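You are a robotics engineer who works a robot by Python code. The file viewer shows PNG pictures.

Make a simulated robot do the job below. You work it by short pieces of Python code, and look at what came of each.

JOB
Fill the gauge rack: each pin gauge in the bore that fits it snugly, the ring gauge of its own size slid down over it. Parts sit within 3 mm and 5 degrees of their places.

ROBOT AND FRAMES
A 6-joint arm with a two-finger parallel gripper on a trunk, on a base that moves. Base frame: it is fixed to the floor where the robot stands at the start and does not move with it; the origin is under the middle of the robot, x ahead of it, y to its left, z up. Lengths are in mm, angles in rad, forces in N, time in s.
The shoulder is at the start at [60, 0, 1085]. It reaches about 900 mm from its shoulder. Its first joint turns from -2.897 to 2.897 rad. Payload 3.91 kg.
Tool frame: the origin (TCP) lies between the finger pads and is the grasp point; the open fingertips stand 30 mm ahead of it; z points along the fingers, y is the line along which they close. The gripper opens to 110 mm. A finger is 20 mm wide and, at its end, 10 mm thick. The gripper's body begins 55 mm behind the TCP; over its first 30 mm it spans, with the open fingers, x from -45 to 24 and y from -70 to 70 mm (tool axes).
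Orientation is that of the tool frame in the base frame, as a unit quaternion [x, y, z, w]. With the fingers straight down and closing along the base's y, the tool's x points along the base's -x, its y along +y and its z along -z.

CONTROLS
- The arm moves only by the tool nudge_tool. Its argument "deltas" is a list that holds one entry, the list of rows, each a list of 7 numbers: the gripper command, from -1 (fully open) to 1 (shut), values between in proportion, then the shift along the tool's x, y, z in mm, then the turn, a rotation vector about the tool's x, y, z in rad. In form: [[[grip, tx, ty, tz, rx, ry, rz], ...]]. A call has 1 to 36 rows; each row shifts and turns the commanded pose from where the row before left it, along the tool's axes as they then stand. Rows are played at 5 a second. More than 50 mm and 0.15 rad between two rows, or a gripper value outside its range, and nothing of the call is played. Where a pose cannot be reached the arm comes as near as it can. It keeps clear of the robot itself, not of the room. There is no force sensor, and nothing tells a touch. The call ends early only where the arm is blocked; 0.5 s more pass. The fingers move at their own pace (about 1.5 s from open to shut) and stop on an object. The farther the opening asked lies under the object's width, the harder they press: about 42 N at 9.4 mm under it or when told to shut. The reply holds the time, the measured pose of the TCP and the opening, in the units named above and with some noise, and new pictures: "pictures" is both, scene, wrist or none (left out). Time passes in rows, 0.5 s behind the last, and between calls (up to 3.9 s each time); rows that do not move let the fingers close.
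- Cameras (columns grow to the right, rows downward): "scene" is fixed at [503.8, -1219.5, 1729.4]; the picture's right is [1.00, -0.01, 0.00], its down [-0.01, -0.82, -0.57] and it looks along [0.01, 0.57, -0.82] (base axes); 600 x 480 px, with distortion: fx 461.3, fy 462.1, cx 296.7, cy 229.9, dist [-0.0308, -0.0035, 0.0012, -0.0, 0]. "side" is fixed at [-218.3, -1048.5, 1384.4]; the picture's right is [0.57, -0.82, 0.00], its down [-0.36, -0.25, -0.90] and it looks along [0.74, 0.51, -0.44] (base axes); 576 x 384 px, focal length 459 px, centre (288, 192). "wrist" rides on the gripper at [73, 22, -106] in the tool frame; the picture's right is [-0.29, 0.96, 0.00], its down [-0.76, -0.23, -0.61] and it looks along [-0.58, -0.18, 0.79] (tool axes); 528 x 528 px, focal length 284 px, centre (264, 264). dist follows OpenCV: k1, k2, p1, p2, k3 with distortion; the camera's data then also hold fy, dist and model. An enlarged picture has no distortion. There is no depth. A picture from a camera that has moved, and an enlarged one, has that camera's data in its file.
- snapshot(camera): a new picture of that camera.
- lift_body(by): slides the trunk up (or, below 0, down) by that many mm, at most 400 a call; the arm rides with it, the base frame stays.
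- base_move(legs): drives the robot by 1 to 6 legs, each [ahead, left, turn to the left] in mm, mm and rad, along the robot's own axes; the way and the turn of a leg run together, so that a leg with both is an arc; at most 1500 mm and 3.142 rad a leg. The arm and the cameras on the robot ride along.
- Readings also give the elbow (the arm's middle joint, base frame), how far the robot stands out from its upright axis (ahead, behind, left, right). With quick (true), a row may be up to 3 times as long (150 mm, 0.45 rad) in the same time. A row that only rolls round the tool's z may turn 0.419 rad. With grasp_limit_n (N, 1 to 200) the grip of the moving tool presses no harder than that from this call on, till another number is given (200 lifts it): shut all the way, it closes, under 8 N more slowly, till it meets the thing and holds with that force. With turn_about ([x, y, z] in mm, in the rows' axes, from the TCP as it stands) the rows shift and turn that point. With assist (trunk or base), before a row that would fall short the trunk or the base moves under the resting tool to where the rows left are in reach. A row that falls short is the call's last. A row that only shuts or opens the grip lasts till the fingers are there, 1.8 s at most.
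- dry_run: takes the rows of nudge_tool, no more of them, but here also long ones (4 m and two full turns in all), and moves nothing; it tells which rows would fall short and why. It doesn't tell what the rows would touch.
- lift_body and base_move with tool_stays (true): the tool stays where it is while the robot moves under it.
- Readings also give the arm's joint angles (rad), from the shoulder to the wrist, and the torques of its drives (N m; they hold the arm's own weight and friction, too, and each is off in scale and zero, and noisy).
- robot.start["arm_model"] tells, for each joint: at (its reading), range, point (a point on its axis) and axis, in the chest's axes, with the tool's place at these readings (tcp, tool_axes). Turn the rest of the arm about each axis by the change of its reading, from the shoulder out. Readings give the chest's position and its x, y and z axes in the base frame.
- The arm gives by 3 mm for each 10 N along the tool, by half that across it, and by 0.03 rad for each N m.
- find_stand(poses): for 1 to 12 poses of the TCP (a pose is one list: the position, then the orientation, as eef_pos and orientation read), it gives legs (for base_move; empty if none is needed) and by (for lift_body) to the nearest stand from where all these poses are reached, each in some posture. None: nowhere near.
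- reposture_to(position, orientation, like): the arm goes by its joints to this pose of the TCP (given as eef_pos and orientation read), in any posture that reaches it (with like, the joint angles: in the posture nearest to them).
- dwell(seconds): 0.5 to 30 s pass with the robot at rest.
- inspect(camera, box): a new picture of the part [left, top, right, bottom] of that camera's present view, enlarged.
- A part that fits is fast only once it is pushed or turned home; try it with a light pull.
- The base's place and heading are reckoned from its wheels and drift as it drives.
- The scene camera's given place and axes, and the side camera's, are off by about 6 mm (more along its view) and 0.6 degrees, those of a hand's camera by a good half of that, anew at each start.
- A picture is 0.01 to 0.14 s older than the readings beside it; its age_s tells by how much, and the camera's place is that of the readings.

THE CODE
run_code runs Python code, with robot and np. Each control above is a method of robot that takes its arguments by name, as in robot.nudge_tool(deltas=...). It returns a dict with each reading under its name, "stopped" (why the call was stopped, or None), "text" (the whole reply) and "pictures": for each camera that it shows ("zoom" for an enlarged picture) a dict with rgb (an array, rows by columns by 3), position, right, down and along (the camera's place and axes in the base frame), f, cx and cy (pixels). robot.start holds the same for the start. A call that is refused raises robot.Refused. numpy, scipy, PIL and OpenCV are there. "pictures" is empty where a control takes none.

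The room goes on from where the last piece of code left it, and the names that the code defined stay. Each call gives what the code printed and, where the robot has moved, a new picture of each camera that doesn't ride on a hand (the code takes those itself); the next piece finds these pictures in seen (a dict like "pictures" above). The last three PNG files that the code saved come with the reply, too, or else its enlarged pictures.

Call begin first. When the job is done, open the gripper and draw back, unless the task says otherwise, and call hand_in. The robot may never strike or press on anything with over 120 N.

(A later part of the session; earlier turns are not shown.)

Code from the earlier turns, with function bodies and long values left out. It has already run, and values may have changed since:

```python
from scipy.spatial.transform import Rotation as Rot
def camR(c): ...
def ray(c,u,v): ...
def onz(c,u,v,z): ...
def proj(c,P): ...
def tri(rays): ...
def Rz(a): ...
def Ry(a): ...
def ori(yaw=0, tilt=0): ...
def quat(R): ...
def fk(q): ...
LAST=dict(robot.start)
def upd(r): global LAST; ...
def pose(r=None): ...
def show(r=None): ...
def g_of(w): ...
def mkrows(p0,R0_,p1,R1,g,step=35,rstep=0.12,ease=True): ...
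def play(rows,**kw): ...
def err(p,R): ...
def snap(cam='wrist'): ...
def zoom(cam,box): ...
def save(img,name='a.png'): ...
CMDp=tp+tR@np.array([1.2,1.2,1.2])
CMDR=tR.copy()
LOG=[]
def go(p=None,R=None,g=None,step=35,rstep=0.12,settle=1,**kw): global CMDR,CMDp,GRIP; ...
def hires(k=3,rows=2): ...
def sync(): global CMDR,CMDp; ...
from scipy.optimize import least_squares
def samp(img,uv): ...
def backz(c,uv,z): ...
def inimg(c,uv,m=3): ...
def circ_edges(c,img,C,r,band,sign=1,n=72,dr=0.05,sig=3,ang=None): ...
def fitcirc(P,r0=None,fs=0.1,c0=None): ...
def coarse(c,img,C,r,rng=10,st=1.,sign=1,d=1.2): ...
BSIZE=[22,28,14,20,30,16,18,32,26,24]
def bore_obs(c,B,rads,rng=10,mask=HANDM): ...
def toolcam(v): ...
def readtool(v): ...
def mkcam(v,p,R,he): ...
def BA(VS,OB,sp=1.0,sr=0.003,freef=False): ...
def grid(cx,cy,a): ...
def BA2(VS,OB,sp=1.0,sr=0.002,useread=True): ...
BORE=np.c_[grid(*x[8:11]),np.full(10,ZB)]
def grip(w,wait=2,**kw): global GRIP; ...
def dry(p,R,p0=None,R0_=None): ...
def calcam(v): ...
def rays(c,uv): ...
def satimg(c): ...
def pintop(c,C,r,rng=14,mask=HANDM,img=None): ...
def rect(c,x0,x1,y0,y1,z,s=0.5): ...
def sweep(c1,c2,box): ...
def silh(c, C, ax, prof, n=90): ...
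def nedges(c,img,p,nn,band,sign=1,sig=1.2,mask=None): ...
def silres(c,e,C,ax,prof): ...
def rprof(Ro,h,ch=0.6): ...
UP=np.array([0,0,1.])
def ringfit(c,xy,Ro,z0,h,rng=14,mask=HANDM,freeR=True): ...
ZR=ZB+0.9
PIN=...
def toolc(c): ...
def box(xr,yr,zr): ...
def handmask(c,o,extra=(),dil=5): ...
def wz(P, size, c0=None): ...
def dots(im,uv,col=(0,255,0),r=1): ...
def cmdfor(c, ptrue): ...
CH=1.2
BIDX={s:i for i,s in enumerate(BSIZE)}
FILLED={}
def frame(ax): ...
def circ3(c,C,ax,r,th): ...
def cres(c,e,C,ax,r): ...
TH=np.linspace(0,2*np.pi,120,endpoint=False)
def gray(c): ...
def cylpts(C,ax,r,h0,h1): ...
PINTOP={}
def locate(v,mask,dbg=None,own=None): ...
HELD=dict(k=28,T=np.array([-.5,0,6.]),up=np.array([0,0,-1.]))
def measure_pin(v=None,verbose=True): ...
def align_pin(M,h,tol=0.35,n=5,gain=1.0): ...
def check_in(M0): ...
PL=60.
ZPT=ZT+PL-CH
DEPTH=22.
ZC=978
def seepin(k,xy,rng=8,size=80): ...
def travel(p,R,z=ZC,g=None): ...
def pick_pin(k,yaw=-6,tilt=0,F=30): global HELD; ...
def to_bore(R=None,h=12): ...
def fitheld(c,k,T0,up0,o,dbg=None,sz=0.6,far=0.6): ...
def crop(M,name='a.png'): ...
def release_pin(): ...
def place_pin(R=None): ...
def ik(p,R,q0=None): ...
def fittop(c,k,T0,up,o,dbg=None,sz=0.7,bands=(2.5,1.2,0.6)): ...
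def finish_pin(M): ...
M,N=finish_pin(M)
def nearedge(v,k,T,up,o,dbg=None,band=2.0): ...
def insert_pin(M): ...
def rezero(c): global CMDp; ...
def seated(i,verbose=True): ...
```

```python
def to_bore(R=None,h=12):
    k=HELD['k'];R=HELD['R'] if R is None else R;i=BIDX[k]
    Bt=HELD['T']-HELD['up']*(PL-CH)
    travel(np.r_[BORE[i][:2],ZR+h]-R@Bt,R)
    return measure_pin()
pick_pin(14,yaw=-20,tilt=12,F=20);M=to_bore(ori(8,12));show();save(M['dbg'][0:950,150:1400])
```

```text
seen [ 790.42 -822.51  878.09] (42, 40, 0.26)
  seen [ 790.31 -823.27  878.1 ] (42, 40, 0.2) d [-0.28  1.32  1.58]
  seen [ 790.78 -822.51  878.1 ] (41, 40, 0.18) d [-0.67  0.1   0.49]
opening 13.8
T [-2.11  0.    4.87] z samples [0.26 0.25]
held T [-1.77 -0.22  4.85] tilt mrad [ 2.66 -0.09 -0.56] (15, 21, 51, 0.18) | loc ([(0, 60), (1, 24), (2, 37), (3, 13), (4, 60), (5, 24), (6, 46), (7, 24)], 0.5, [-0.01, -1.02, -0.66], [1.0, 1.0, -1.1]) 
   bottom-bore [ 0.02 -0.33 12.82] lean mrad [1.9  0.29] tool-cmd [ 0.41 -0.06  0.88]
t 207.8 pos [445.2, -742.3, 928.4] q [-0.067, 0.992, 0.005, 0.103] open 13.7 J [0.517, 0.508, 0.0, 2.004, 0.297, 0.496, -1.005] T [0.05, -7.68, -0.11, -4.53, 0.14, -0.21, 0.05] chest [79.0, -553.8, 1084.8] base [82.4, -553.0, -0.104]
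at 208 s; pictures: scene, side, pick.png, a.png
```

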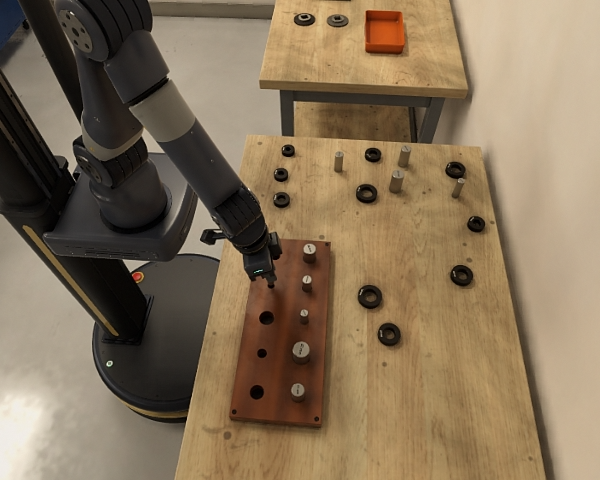

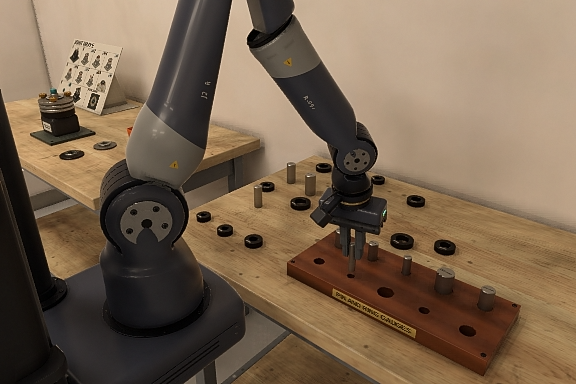

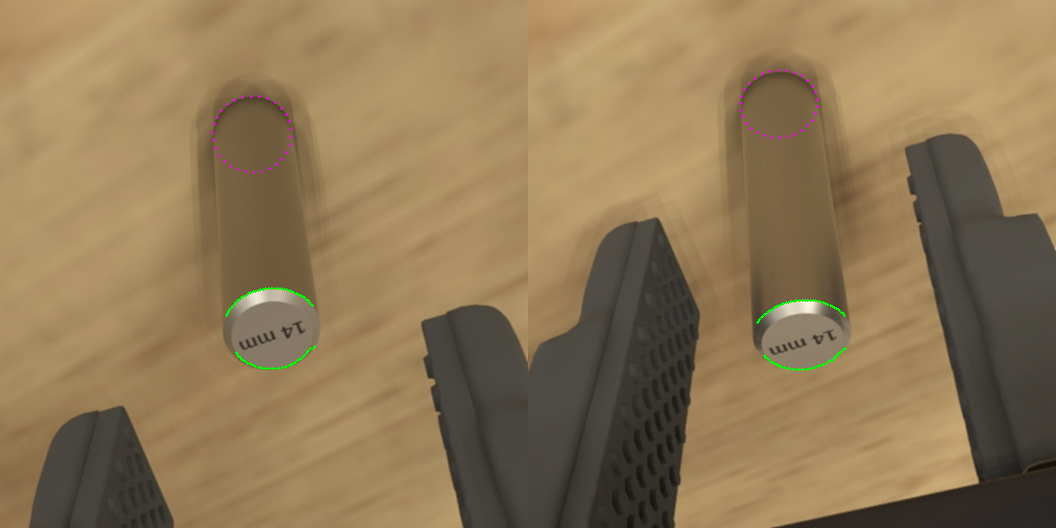

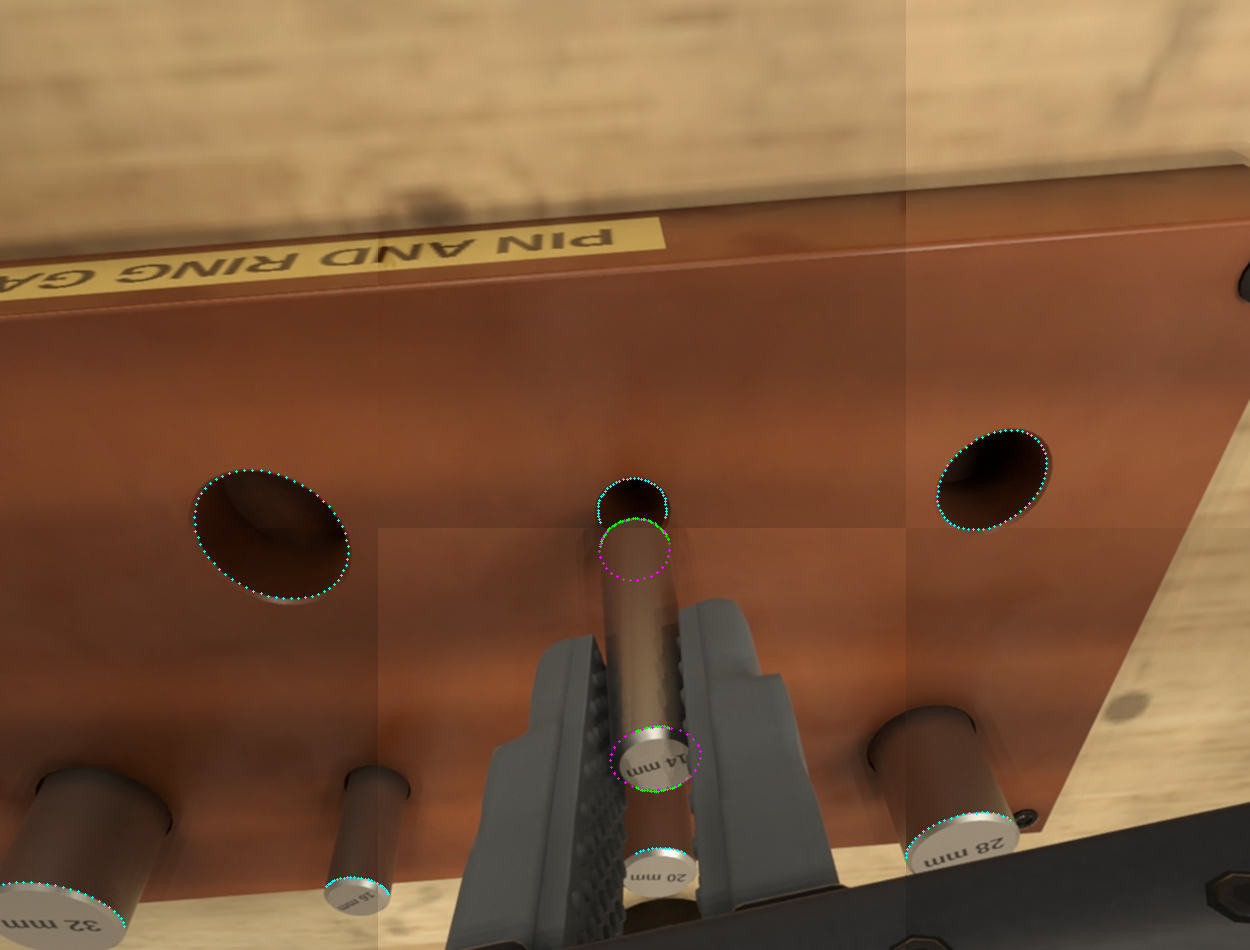

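```python
M,N=finish_pin(M)
```

```text
held T [-1.77 -0.22  4.86] tilt mrad [ 2.47 -0.18 -0.52] (15, 21, 51, 0.21) | loc ([(0, 59), (2, 22), (3, 12), (4, 60), (5, 24), (6, 27), (7, 24)], 0.55, [0.07, -0.59, 0.2], [0.3, 1.7, 1.4]) 
   bottom-bore [-0.4   0.35  3.95] lean mrad [1.16 1.3 ] tool-cmd [-0.03  0.36  1.34]
  top-bore [-0.53  0.02 -4.48] slip [-0.01] tool-cmd [-0.24 -0.04  0.38] T [-0.03, -7.32, -0.11, -3.64, -0.01, 0.01, 0.08] 0.41
  top-bore [  0.2   -0.31 -11.58] slip [0.] tool-cmd [ 0.5  -0.39 -0.21] T [-0.51, -7.8, 0.08, -4.14, 0.07, -0.71, 0.12] 0.47
  top-bore [ -0.32  -0.28 -18.85] slip [-0.02] tool-cmd [-0.04 -0.35  0.45] T [-0.04, -7.79, -0.05, -3.56, -0.05, -0.35, 0.17] 0.38
  top-bore [ -0.51  -0.13 -20.28] slip [-0.02] tool-cmd [-0.23 -0.19  0.52] T [0.12, -7.73, -0.03, -3.25, -0.05, -0.22, 0.11] 0.38
  top-bore [ -0.3   -0.41 -21.89] slip [-0.02] tool-cmd [-0.   -0.49  0.42] T [-0.39, -8.09, 0.0, -3.61, 0.11, -0.27, 0.01] 0.48
  top-bore [ -0.47  -0.41 -21.91] slip [-0.02] tool-cmd [-0.19 -0.49  1.89] T [0.23, -7.19, -0.11, -2.5, -0.22, -0.13, 0.18] 0.48
seated 14 dz,dy [-0.56 -0.39] 44 ([(0, 60), (1, 13), (3, 24), (4, 60), (5, 16), (6, 46), (7, 24)], 0.4, [-0.27, -0.79, -0.14], [0.3, 1.1, 0.4])
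at 216 s; pictures: scene, side, al.png, in.png, seated.png
```

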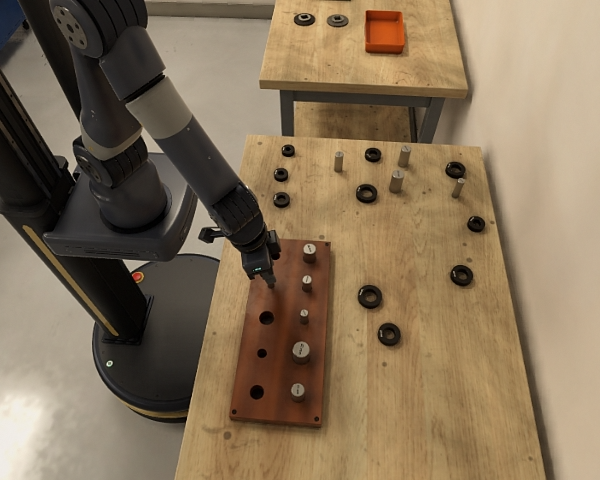

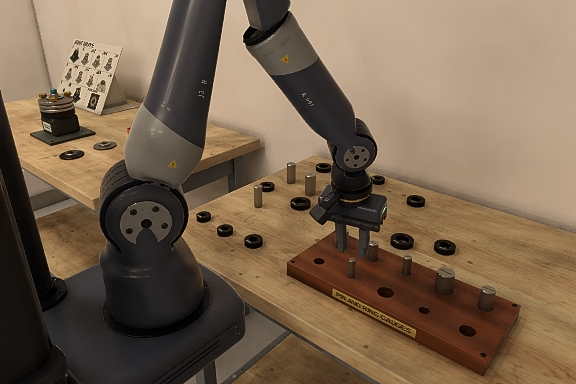

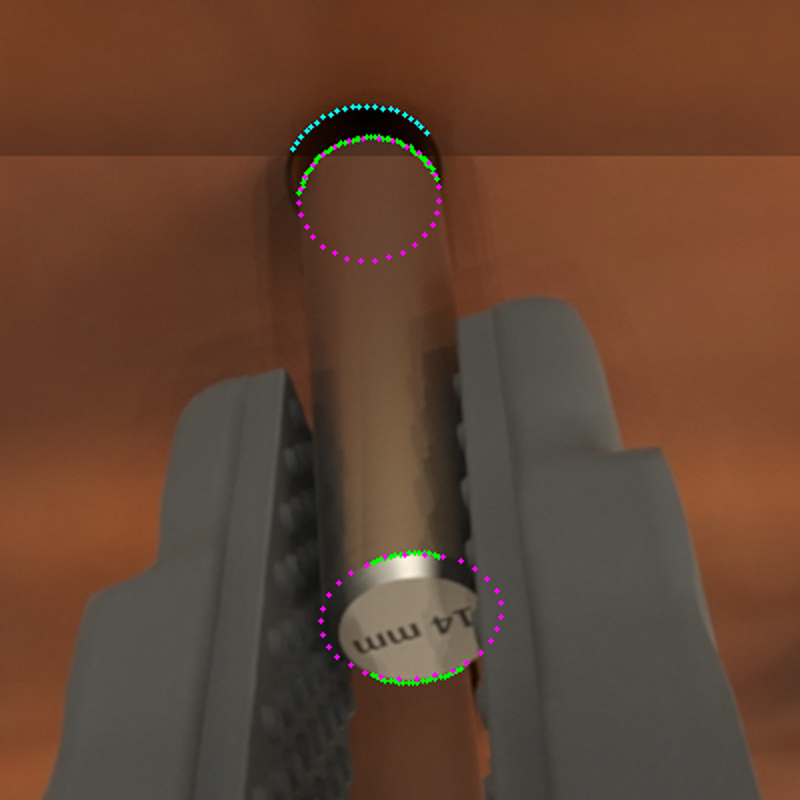

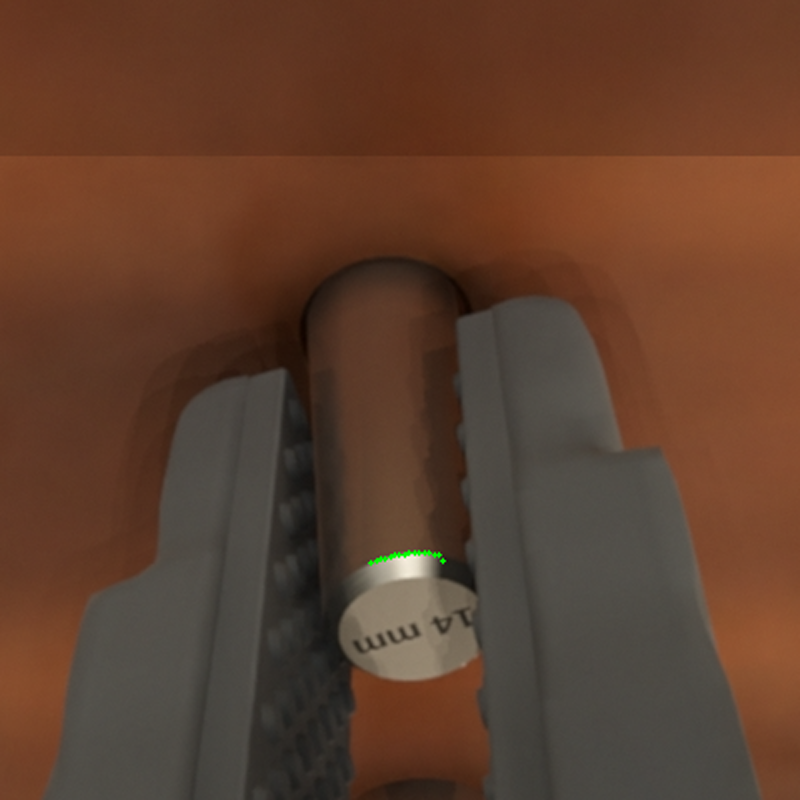

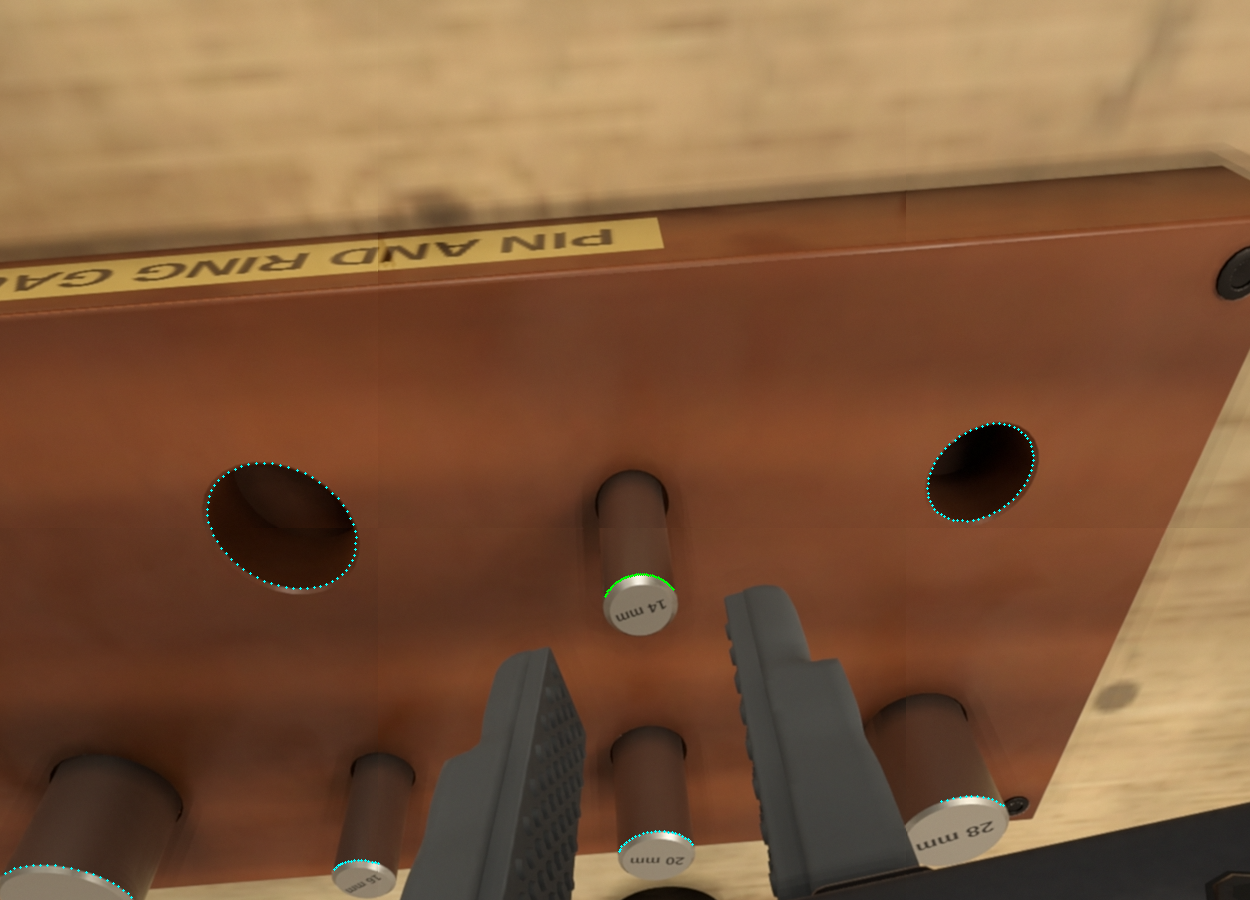

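```python
pick_pin(30,yaw=0,tilt=0,F=35);M=to_bore(ori(-6,0));M,N=finish_pin(M)
```

```text
seen [ 761.29 -452.62  878.08] (42, 40, 0.46)
  seen [ 761.98 -453.02  878.08] (38, 40, 0.25) d [ 0.19  0.51 -0.46]
opening 29.7
T [-0.19  0.    5.68] z samples [0.7]
held T [-0.27 -0.17  5.77] tilt mrad [ 1.77 -2.79 -0.  ] (31, 32, 50, 0.17) | loc ([(0, 28), (2, 24), (2, 24), (3, 10), (4, 22), (6, 60), (8, 47)], 0.42, [0.64, -0.54, -0.88], [2.4, -0.2, 0.2]) 
   bottom-bore [ 2.09  0.48 10.24] lean mrad [-1.27  1.78] tool-cmd [ 1.92  0.64 -1.67]
held T [-0.26 -0.16  5.78] tilt mrad [ 1.66 -3.19 -0.  ] (31, 32, 50, 0.15) | loc ([(0, 17), (2, 24), (2, 24), (4, 18), (6, 60), (8, 46)], 0.47, [-0.13, -0.8, -0.08], [0.7, 0.4, -1.0]) 
   bottom-bore [0.2  0.24 3.78] lean mrad [-1.93  0.53] tool-cmd [ 2.08  0.8  -1.38]
  top-bore [-0.12 -0.35 -2.82] slip [-0.01] tool-cmd [ 1.87  0.18 -0.69] T [0.25, -9.67, -0.08, -5.41, 0.01, -0.06, 0.06] 0.32
  top-bore [ -0.18  -0.42 -11.27] slip [-0.02] tool-cmd [ 1.8   0.11 -0.95] T [0.25, -9.97, -0.03, -5.0, -0.17, -0.18, 0.2] 0.34
  top-bore [ -0.24  -0.33 -18.93] slip [-0.03] tool-cmd [ 1.75  0.21 -0.37] T [0.47, -10.1, -0.23, -4.64, -0.12, -0.16, 0.09] 0.32
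  top-bore [  0.16  -0.38 -20.43] slip [-0.03] tool-cmd [ 2.15  0.15 -0.38] T [-0.17, -10.21, -0.04, -5.59, -0.11, -0.29, 0.09] 0.39
  top-bore [ -0.17  -0.43 -21.81] slip [-0.03] tool-cmd [ 1.81  0.1  -0.25] T [0.35, -10.04, -0.02, -5.27, -0.06, -0.1, 0.02] 0.36
  top-bore [ -0.01  -0.51 -22.29] slip [-0.03] tool-cmd [1.98 0.01 0.76] T [0.35, -9.3, -0.13, -4.11, -0.24, -0.34, 0.06] 0.44
seated 30 dz,dy [-0.27 -0.39] 44 ([(0, 43), (1, 13), (2, 24), (2, 24), (3, 13), (5, 23), (6, 60), (8, 48), (9, 13)], 0.35, [0.36, -0.23, -0.23], [0.9, -0.3, 0.7])
at 242 s; pictures: scene, side, al.png, in.png, seated.png
```

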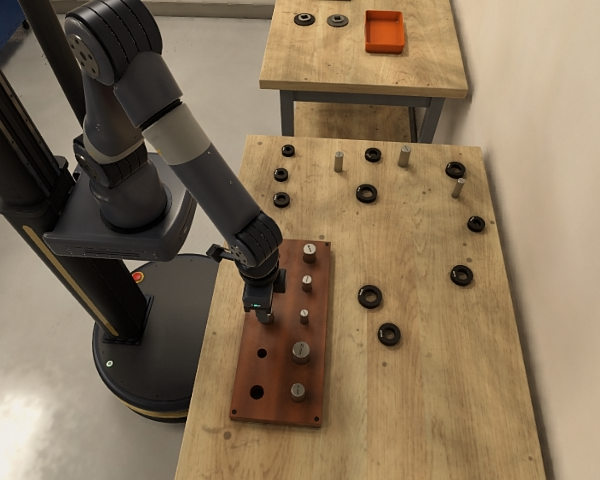

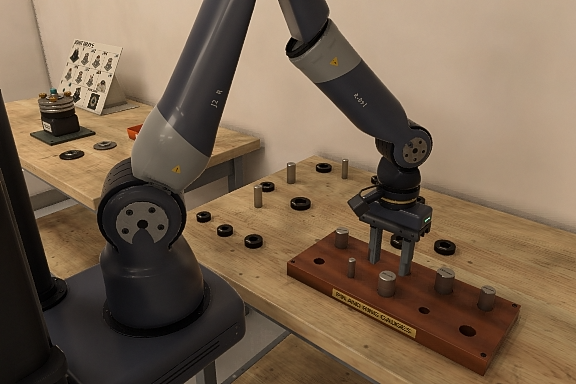

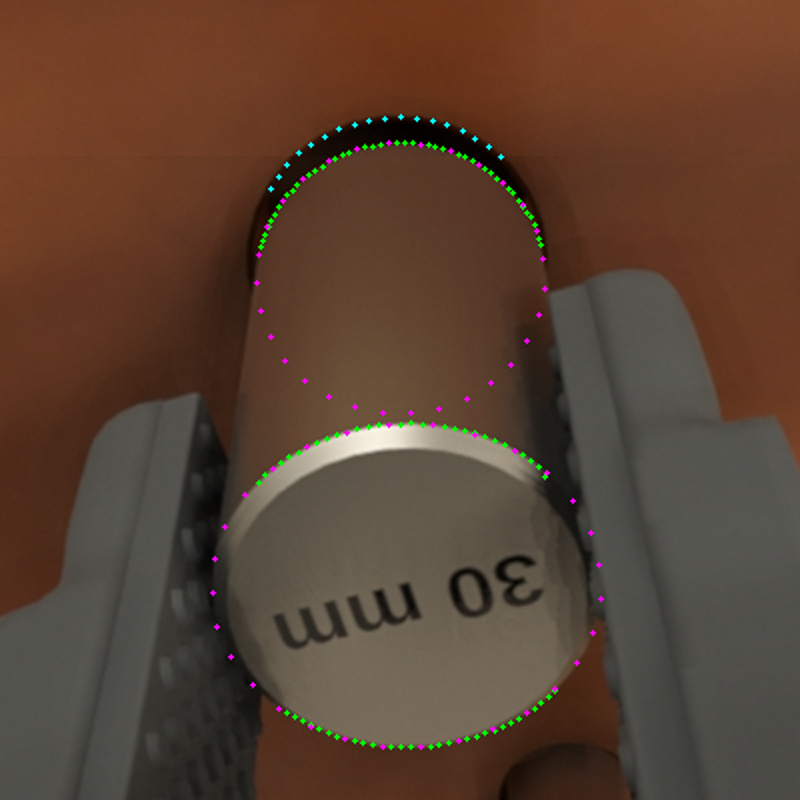

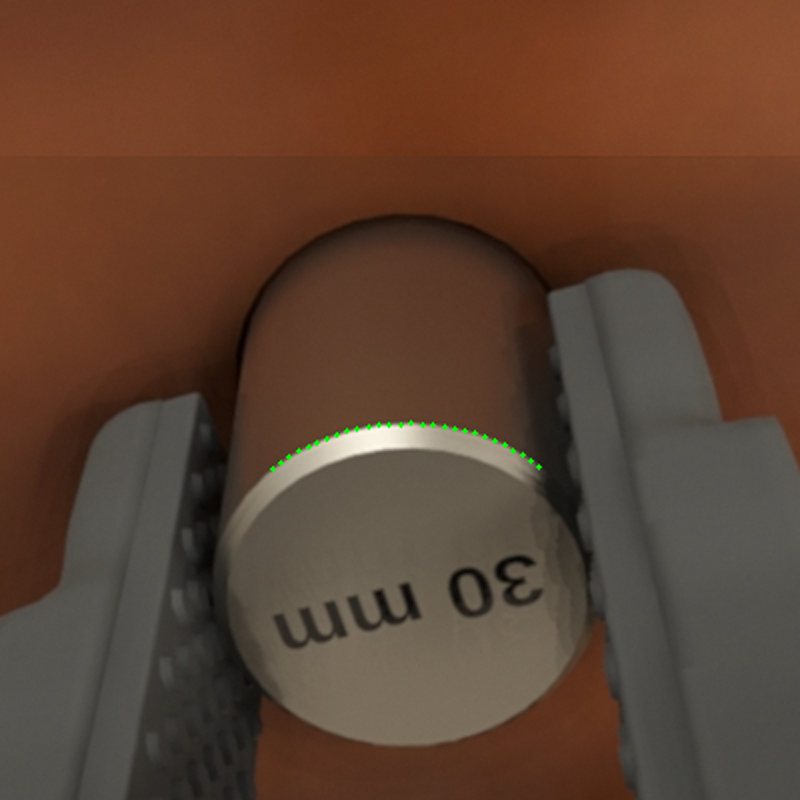

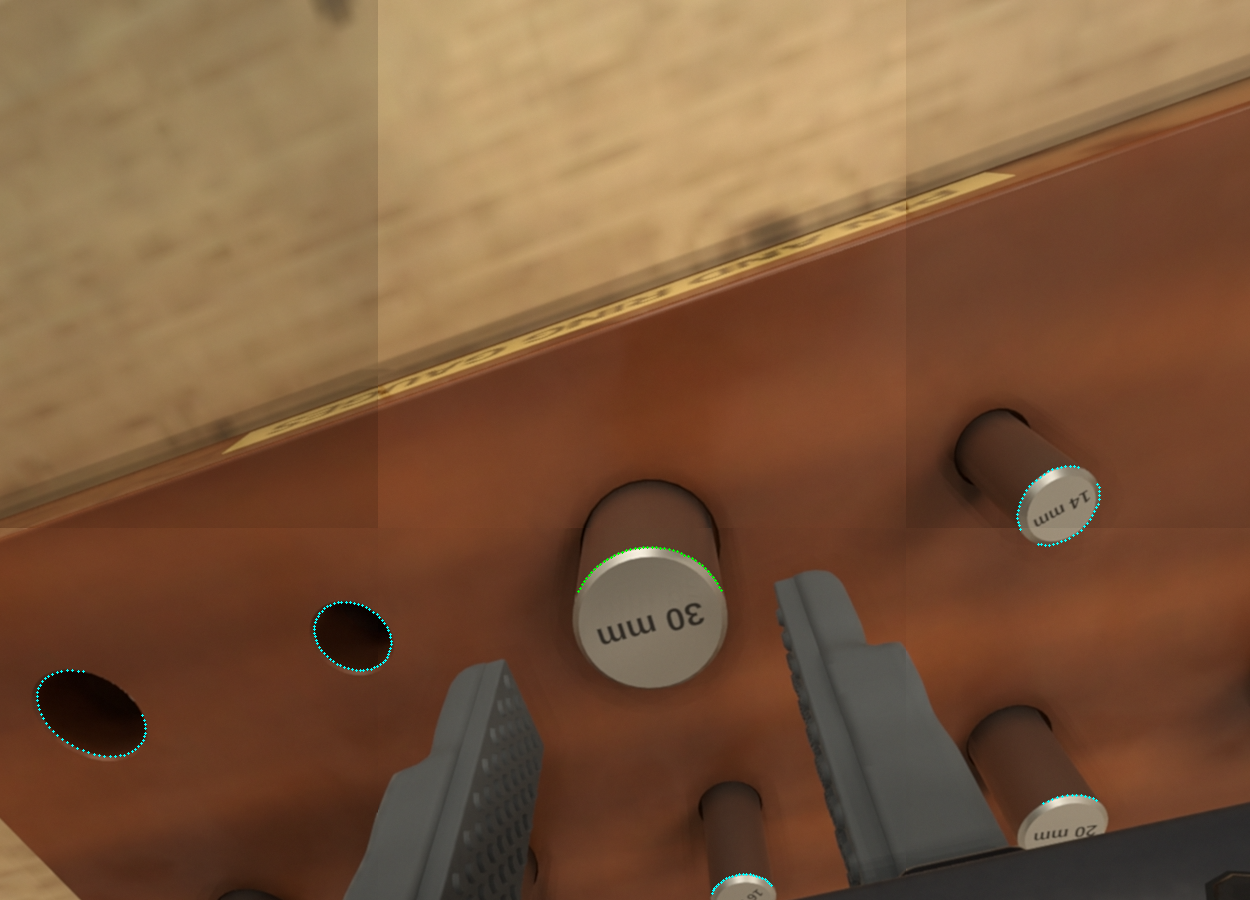

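```python
pick_pin(26,yaw=14,tilt=8,F=32);M=to_bore(ori(-20,8));M,N=finish_pin(M)
```

```text
seen [ 795.1  -365.61  878.08] (42, 40, 0.49)
  seen [ 794.54 -365.09  878.08] (30, 40, 0.48) d [-0.56  0.48  0.02]
opening 25.6
T [-1.34  0.    5.27] z samples [-1.26]
held T [-1.9  -0.16  5.53] tilt mrad [ 2.67  3.08 -0.38] (26, 33, 50, 0.16) | loc ([(6, 60), (7, 24), (8, 28)], 0.65, [0.27, -0.67, -0.38], [-0.3, 0.5, 0.7]) 
   bottom-bore [ 0.28  0.29 11.64] lean mrad [-2.47 -1.52] tool-cmd [-0.39  0.78 -0.18]
held T [-1.87 -0.16  5.48] tilt mrad [ 2.73  3.16 -0.39] (26, 33, 50, 0.16) | loc ([(6, 60), (7, 24), (8, 24)], 0.51, [0.9, 0.0, -0.79], [-0.2, 0.4, 0.4]) 
   bottom-bore [ 0.37 -0.36  3.88] lean mrad [-1.58 -3.88] tool-cmd [0.07 0.26 0.15]
  top-bore [-0.35  0.54 -4.91] slip [-0.01] tool-cmd [-0.57  1.42 -1.26] T [0.05, -11.9, -0.23, -5.74, 0.15, 0.57, 0.1] 0.28
  top-bore [  0.25  -0.49 -10.13] slip [-0.02] tool-cmd [ 0.05  0.35 -0.36] T [-0.53, -11.93, -0.09, -7.18, 0.04, -1.14, 0.13] 0.29
  top-bore [  0.08   0.33 -19.47] slip [-0.03] tool-cmd [-0.13  1.19 -0.33] T [-0.33, -12.04, -0.02, -6.13, 0.23, -0.26, 0.05] 0.24
  top-bore [  0.28  -0.12 -21.05] slip [-0.02] tool-cmd [ 0.07  0.74 -0.41] T [-0.48, -12.47, -0.06, -6.49, 0.16, -0.58, 0.14] 0.3
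  top-bore [  0.6    0.15 -22.37] slip [-0.03] tool-cmd [ 0.41  1.01 -0.22] T [-0.6, -12.03, -0.18, -5.72, 0.37, -0.52, 0.07] 0.17
  top-bore [  0.31   0.1  -22.47] slip [-0.03] tool-cmd [0.1  0.94 1.18] T [0.05, -10.54, -0.18, -4.85, -0.27, -0.47, 0.21] 0.22
seated 26 dz,dy [-0.22 -0.21] 44 ([(6, 60), (7, 24), (9, 12)], 0.33, [0.34, 0.26, -1.17], [0.2, 0.2, -0.8])
at 271 s; pictures: scene, side, al.png, in.png, seated.png
```

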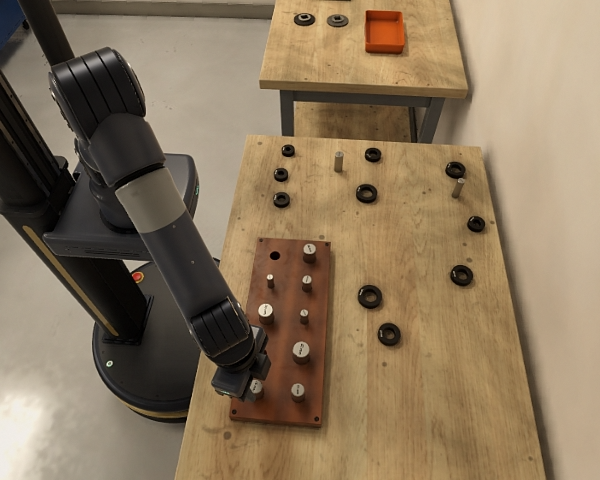

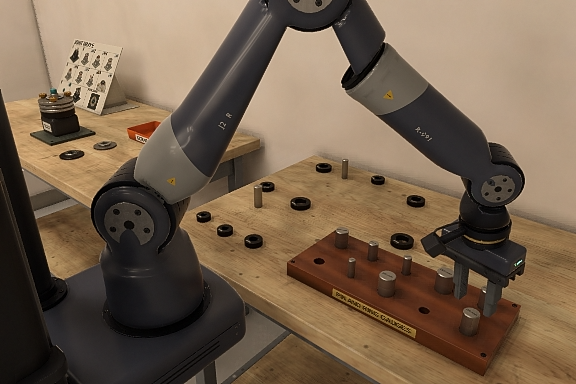

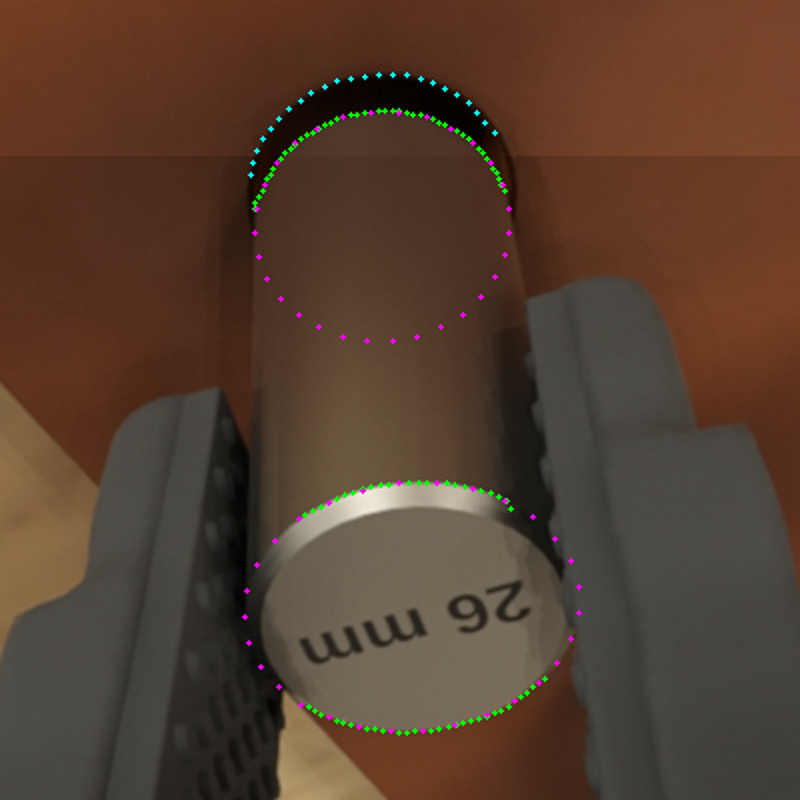

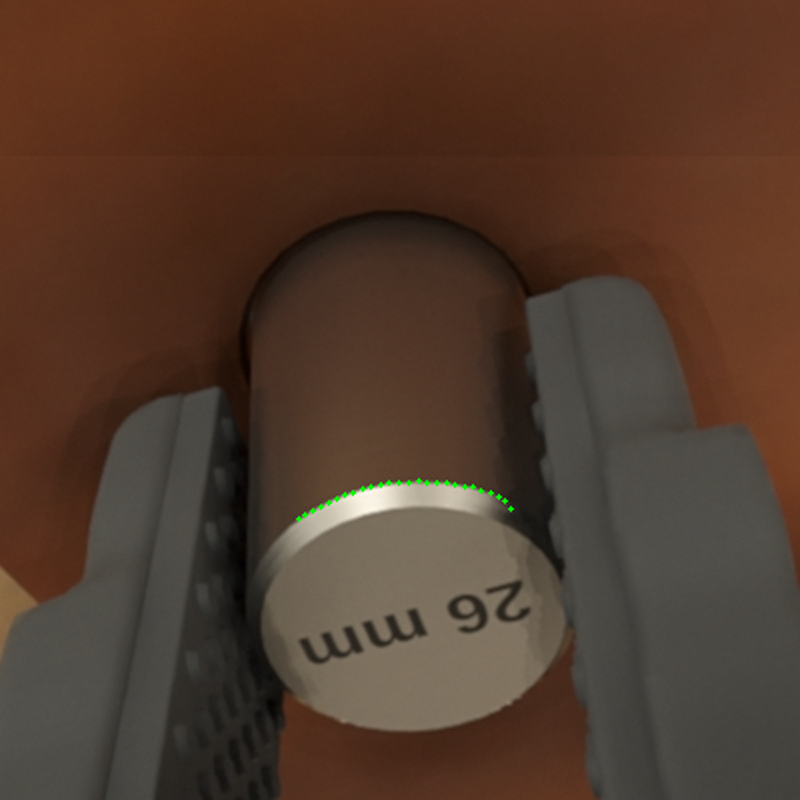

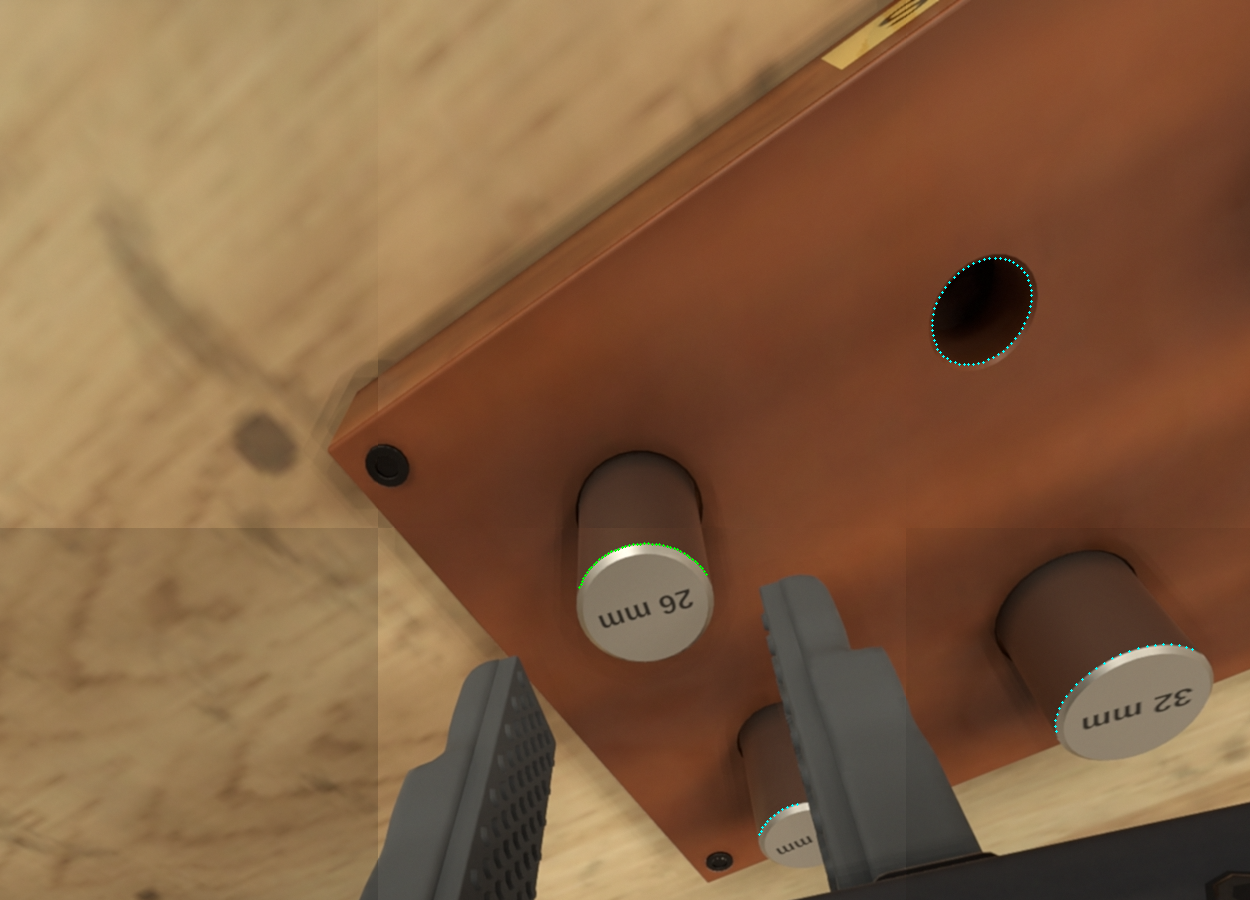

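```python
pick_pin(22,yaw=10,tilt=0,F=28);M=to_bore(ori(25,0));M,N=finish_pin(M)
```

```text
seen [ 619.48 -380.18  878.09] (38, 40, 0.79)
  seen [ 619.5  -380.96  878.08] (34, 40, 0.84) d [-0.91 -0.58 -1.49]
opening 21.6
T [1.01 0.   6.7 ] z samples [-1.01]
held T [ 1.27 -0.18  6.88] tilt mrad [3.56 0.   0.  ] (27, 28, 50, 0.15) | loc ([(0, 21), (2, 24), (2, 24), (3, 24), (5, 21)], 0.25, [0.89, -0.24, -0.66], [0.1, -0.1, -0.3]) 
   bottom-bore [-1.65 -0.18 11.26] lean mrad [-0.76 -2.4 ] tool-cmd [-1.64 -0.07 -0.56]
held T [ 1.27 -0.17  6.87] tilt mrad [ 3.61 -0.13  0.  ] (27, 28, 50, 0.15) | loc ([(0, 23), (2, 24), (2, 24), (3, 24), (5, 14)], 0.61, [0.44, -0.38, -0.31], [-0.1, -0.5, -1.6]) 
   bottom-bore [0.93 0.33 3.07] lean mrad [ 0.84 -4.86] tool-cmd [-0.6  0.1 -1. ]
held T [ 1.28 -0.18  6.86] tilt mrad [ 3.46 -0.16  0.  ] (28, 28, 50, 0.14) | loc ([(0, 20), (2, 24), (2, 24), (3, 24), (5, 14)], 0.42, [-0.32, -0.63, -0.01], [-0.1, -0.3, -1.7]) 
   bottom-bore [0.25 0.47 3.28] lean mrad [-0.57 -4.11] tool-cmd [-0.45  0.63 -1.22]
  top-bore [-0.05 -0.19 -3.17] slip [-0.02] tool-cmd [-0.7   0.22 -0.88] T [0.05, -7.87, -0.17, -4.26, -0.04, -0.17, 0.08] 0.35
  top-bore [  0.27  -0.28 -11.63] slip [-0.03] tool-cmd [-0.41  0.11 -1.49] T [-0.55, -7.99, -0.05, -5.17, -0.11, -0.64, 0.13] 0.21
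  top-bore [  0.24  -0.19 -19.53] slip [-0.03] tool-cmd [-0.44  0.21 -1.52] T [0.08, -8.39, 0.0, -4.55, 0.16, -0.78, 0.05] 0.22
  top-bore [  0.11  -0.12 -20.21] slip [-0.03] tool-cmd [-0.57  0.28 -0.7 ] T [-0.59, -8.08, -0.04, -5.04, -0.02, -0.55, 0.17] 0.28
  top-bore [  0.27  -0.07 -22.  ] slip [-0.04] tool-cmd [-0.4   0.34 -0.99] T [-0.34, -8.37, -0.21, -4.64, 0.12, -0.75, 0.13] 0.18
  top-bore [ -0.03  -0.07 -22.02] slip [-0.04] tool-cmd [-0.73  0.34  0.49] T [0.14, -7.5, -0.12, -3.06, 0.12, -0.42, 0.04] 0.31
seated 22 dz,dy [ 0.56 -0.07] 45 ([(1, 14), (2, 24), (2, 24), (3, 24), (4, 10), (5, 25)], 0.24, [0.42, -0.94, -0.13], [-0.2, 0.4, -0.4])
at 297 s; pictures: scene, side, al.png, in.png, seated.png
```

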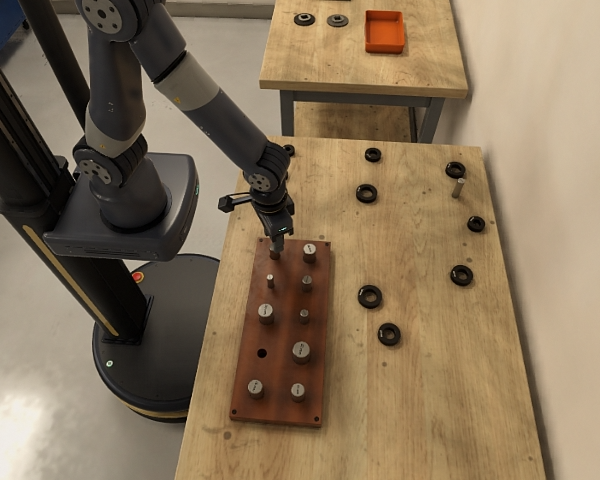

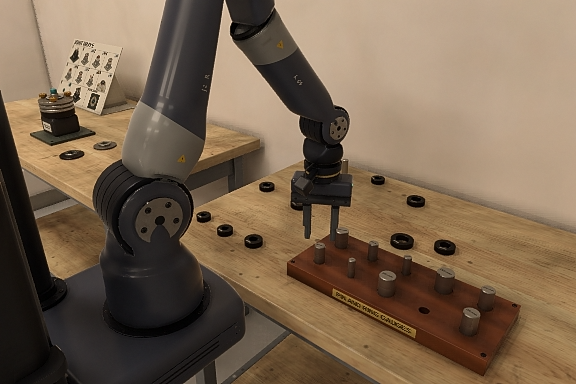

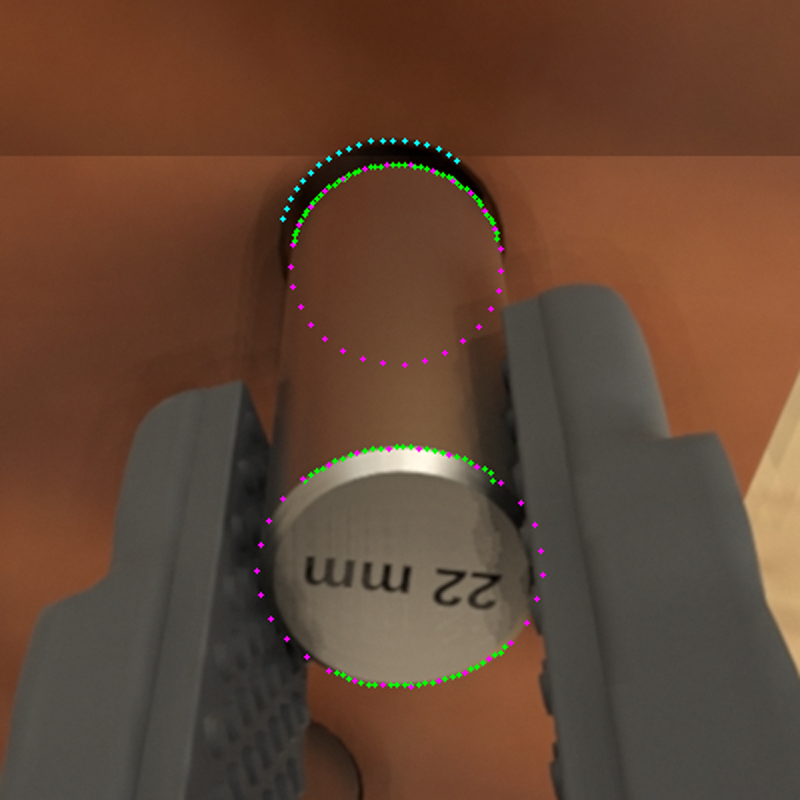

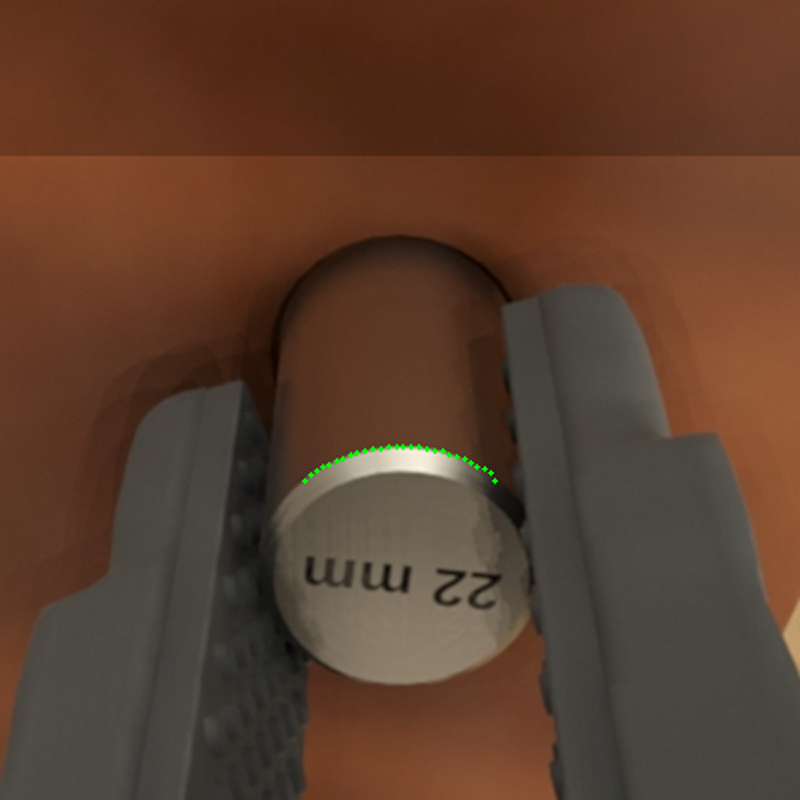

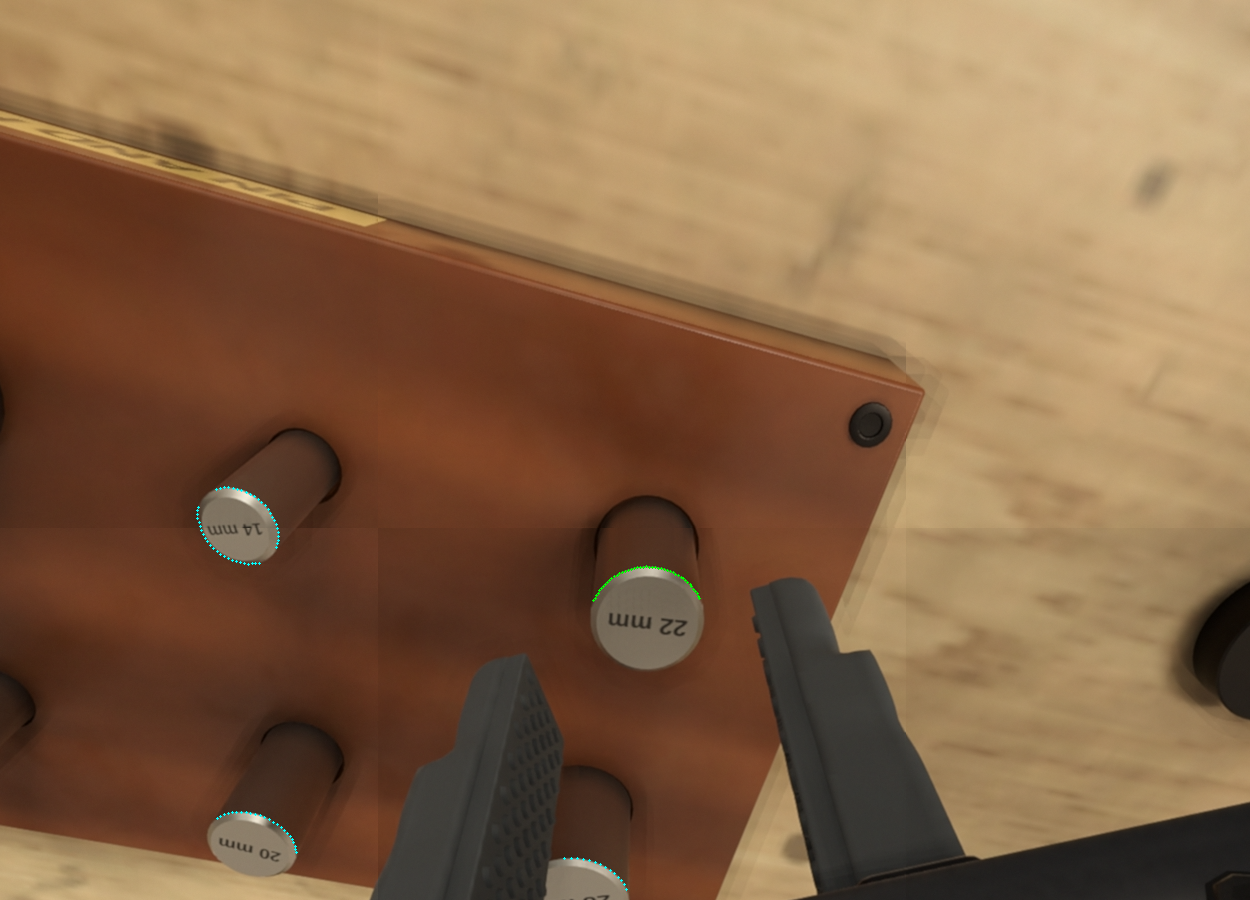

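```python
def pathcheck(way,q=None):
    q=np.array(LAST['joint angles']) if q is None else q;Q=[]
    for (p0,Ra),(p1,Rb) in zip(way[:-1],way[1:]):
        rv=Rot.from_matrix(Ra.T@Rb).as_rotvec();seg=[]
        for s in np.linspace(0,1,21):
            q,e=ik(np.array(p0)+(np.array(p1)-np.array(p0))*s,Ra@Rot.from_rotvec(rv*s).as_matrix(),q);seg.append(np.r_[q,e])
        seg=np.array(seg);print('  J4 min %.2f  J5 %.2f..%.2f  J6 %.2f..%.2f  J7 %.2f..%.2f  err %.1f'%(seg[:,3].min(),seg[:,4].min(),seg[:,4].max(),seg[:,5].min(),seg[:,5].max(),seg[:,6].min(),seg[:,6].max(),seg[:,7].max()))
    return q
R1=ori(6,33);g1=np.r_[PIN[18],865.3]-R1@[0,0,18.]
R2=ori(40,33);g2=np.r_[750,-610,865.3]-R2@[0,0,18.]
pathcheck([(CMDp,CMDR),(np.r_[CMDp[:2],ZC],CMDR),([720,-520,ZC],ori(6,10)),(np.r_[g1[:2],ZC],R1),(g1,R1),(g1+[0,0,50],R1),(g2+[0,0,50],R2),(g2,R2),(np.r_[g2[:2],ZC],R2),([750,-610,ZC],ori(0,0))])
```

```text
J4 min 1.93  J5 0.00..0.00  J6 0.69..0.82  J7 -0.77..-0.77  err 0.0
  J4 min 1.15  J5 0.00..0.03  J6 0.82..0.96  J7 -0.77..-0.05  err 0.0
  J4 min 0.52  J5 -0.00..0.01  J6 0.82..0.96  J7 -0.05..0.01  err 0.0
  J4 min 0.52  J5 -0.00..-0.00  J6 0.67..0.82  J7 0.01..0.01  err 0.0
  J4 min 0.54  J5 -0.00..-0.00  J6 0.67..0.74  J7 0.01..0.01  err 0.0
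  J4 min 0.54  J5 -0.00..0.73  J6 0.59..0.74  J7 -1.45..0.01  err 0.0
  J4 min 1.24  J5 0.73..0.80  J6 0.66..0.73  J7 -1.55..-1.45  err 0.0
  J4 min 1.23  J5 0.66..0.80  J6 0.66..0.80  J7 -1.55..-1.36  err 0.0
  J4 min 0.81  J5 0.00..0.66  J6 0.80..1.31  J7 -1.36..-0.09  err 0.0
at 297 s; pictures: none, as the robot has not moved
```

```python
k=18;grip(k+24,wait=1)
travel([720,-520,ZC],ori(6,10))
tcp=lambda xy:np.r_[xy[:2],ZPT+CH-14]-R1@[0,0,18.]
travel(tcp(PIN[18])+[0,0,95],R1);x,q,c,im0=seepin(k,PIN[k],rng=10,size=90);print(x,q)
go(tcp(x)+[0,0,45],step=20);x,q,c,im1=seepin(k,x,size=90);print(x,q,c['tool'][0]-CMDp);show()
save(np.hstack([im0,im1]))
```

```text
[ 914.   -478.66  878.11] (42, 40, 0.29)
[ 913.75 -478.7   878.1 ] (42, 15, 0.18) [ 0.9  -2.35  0.16]
t 305.5 pos [906.2, -482.3, 925.8] q [-0.048, 0.958, 0.016, 0.281] open 42.0 J [-0.202, 1.286, 0.0, 0.546, 0.003, 0.733, 0.0] T [-0.23, -16.31, -0.01, -8.38, -0.1, -1.09, 0.18] chest [79.7, -552.0, 1084.9] base [82.4, -553.0, -0.104]
at 305 s; pictures: scene, side, a.png
```

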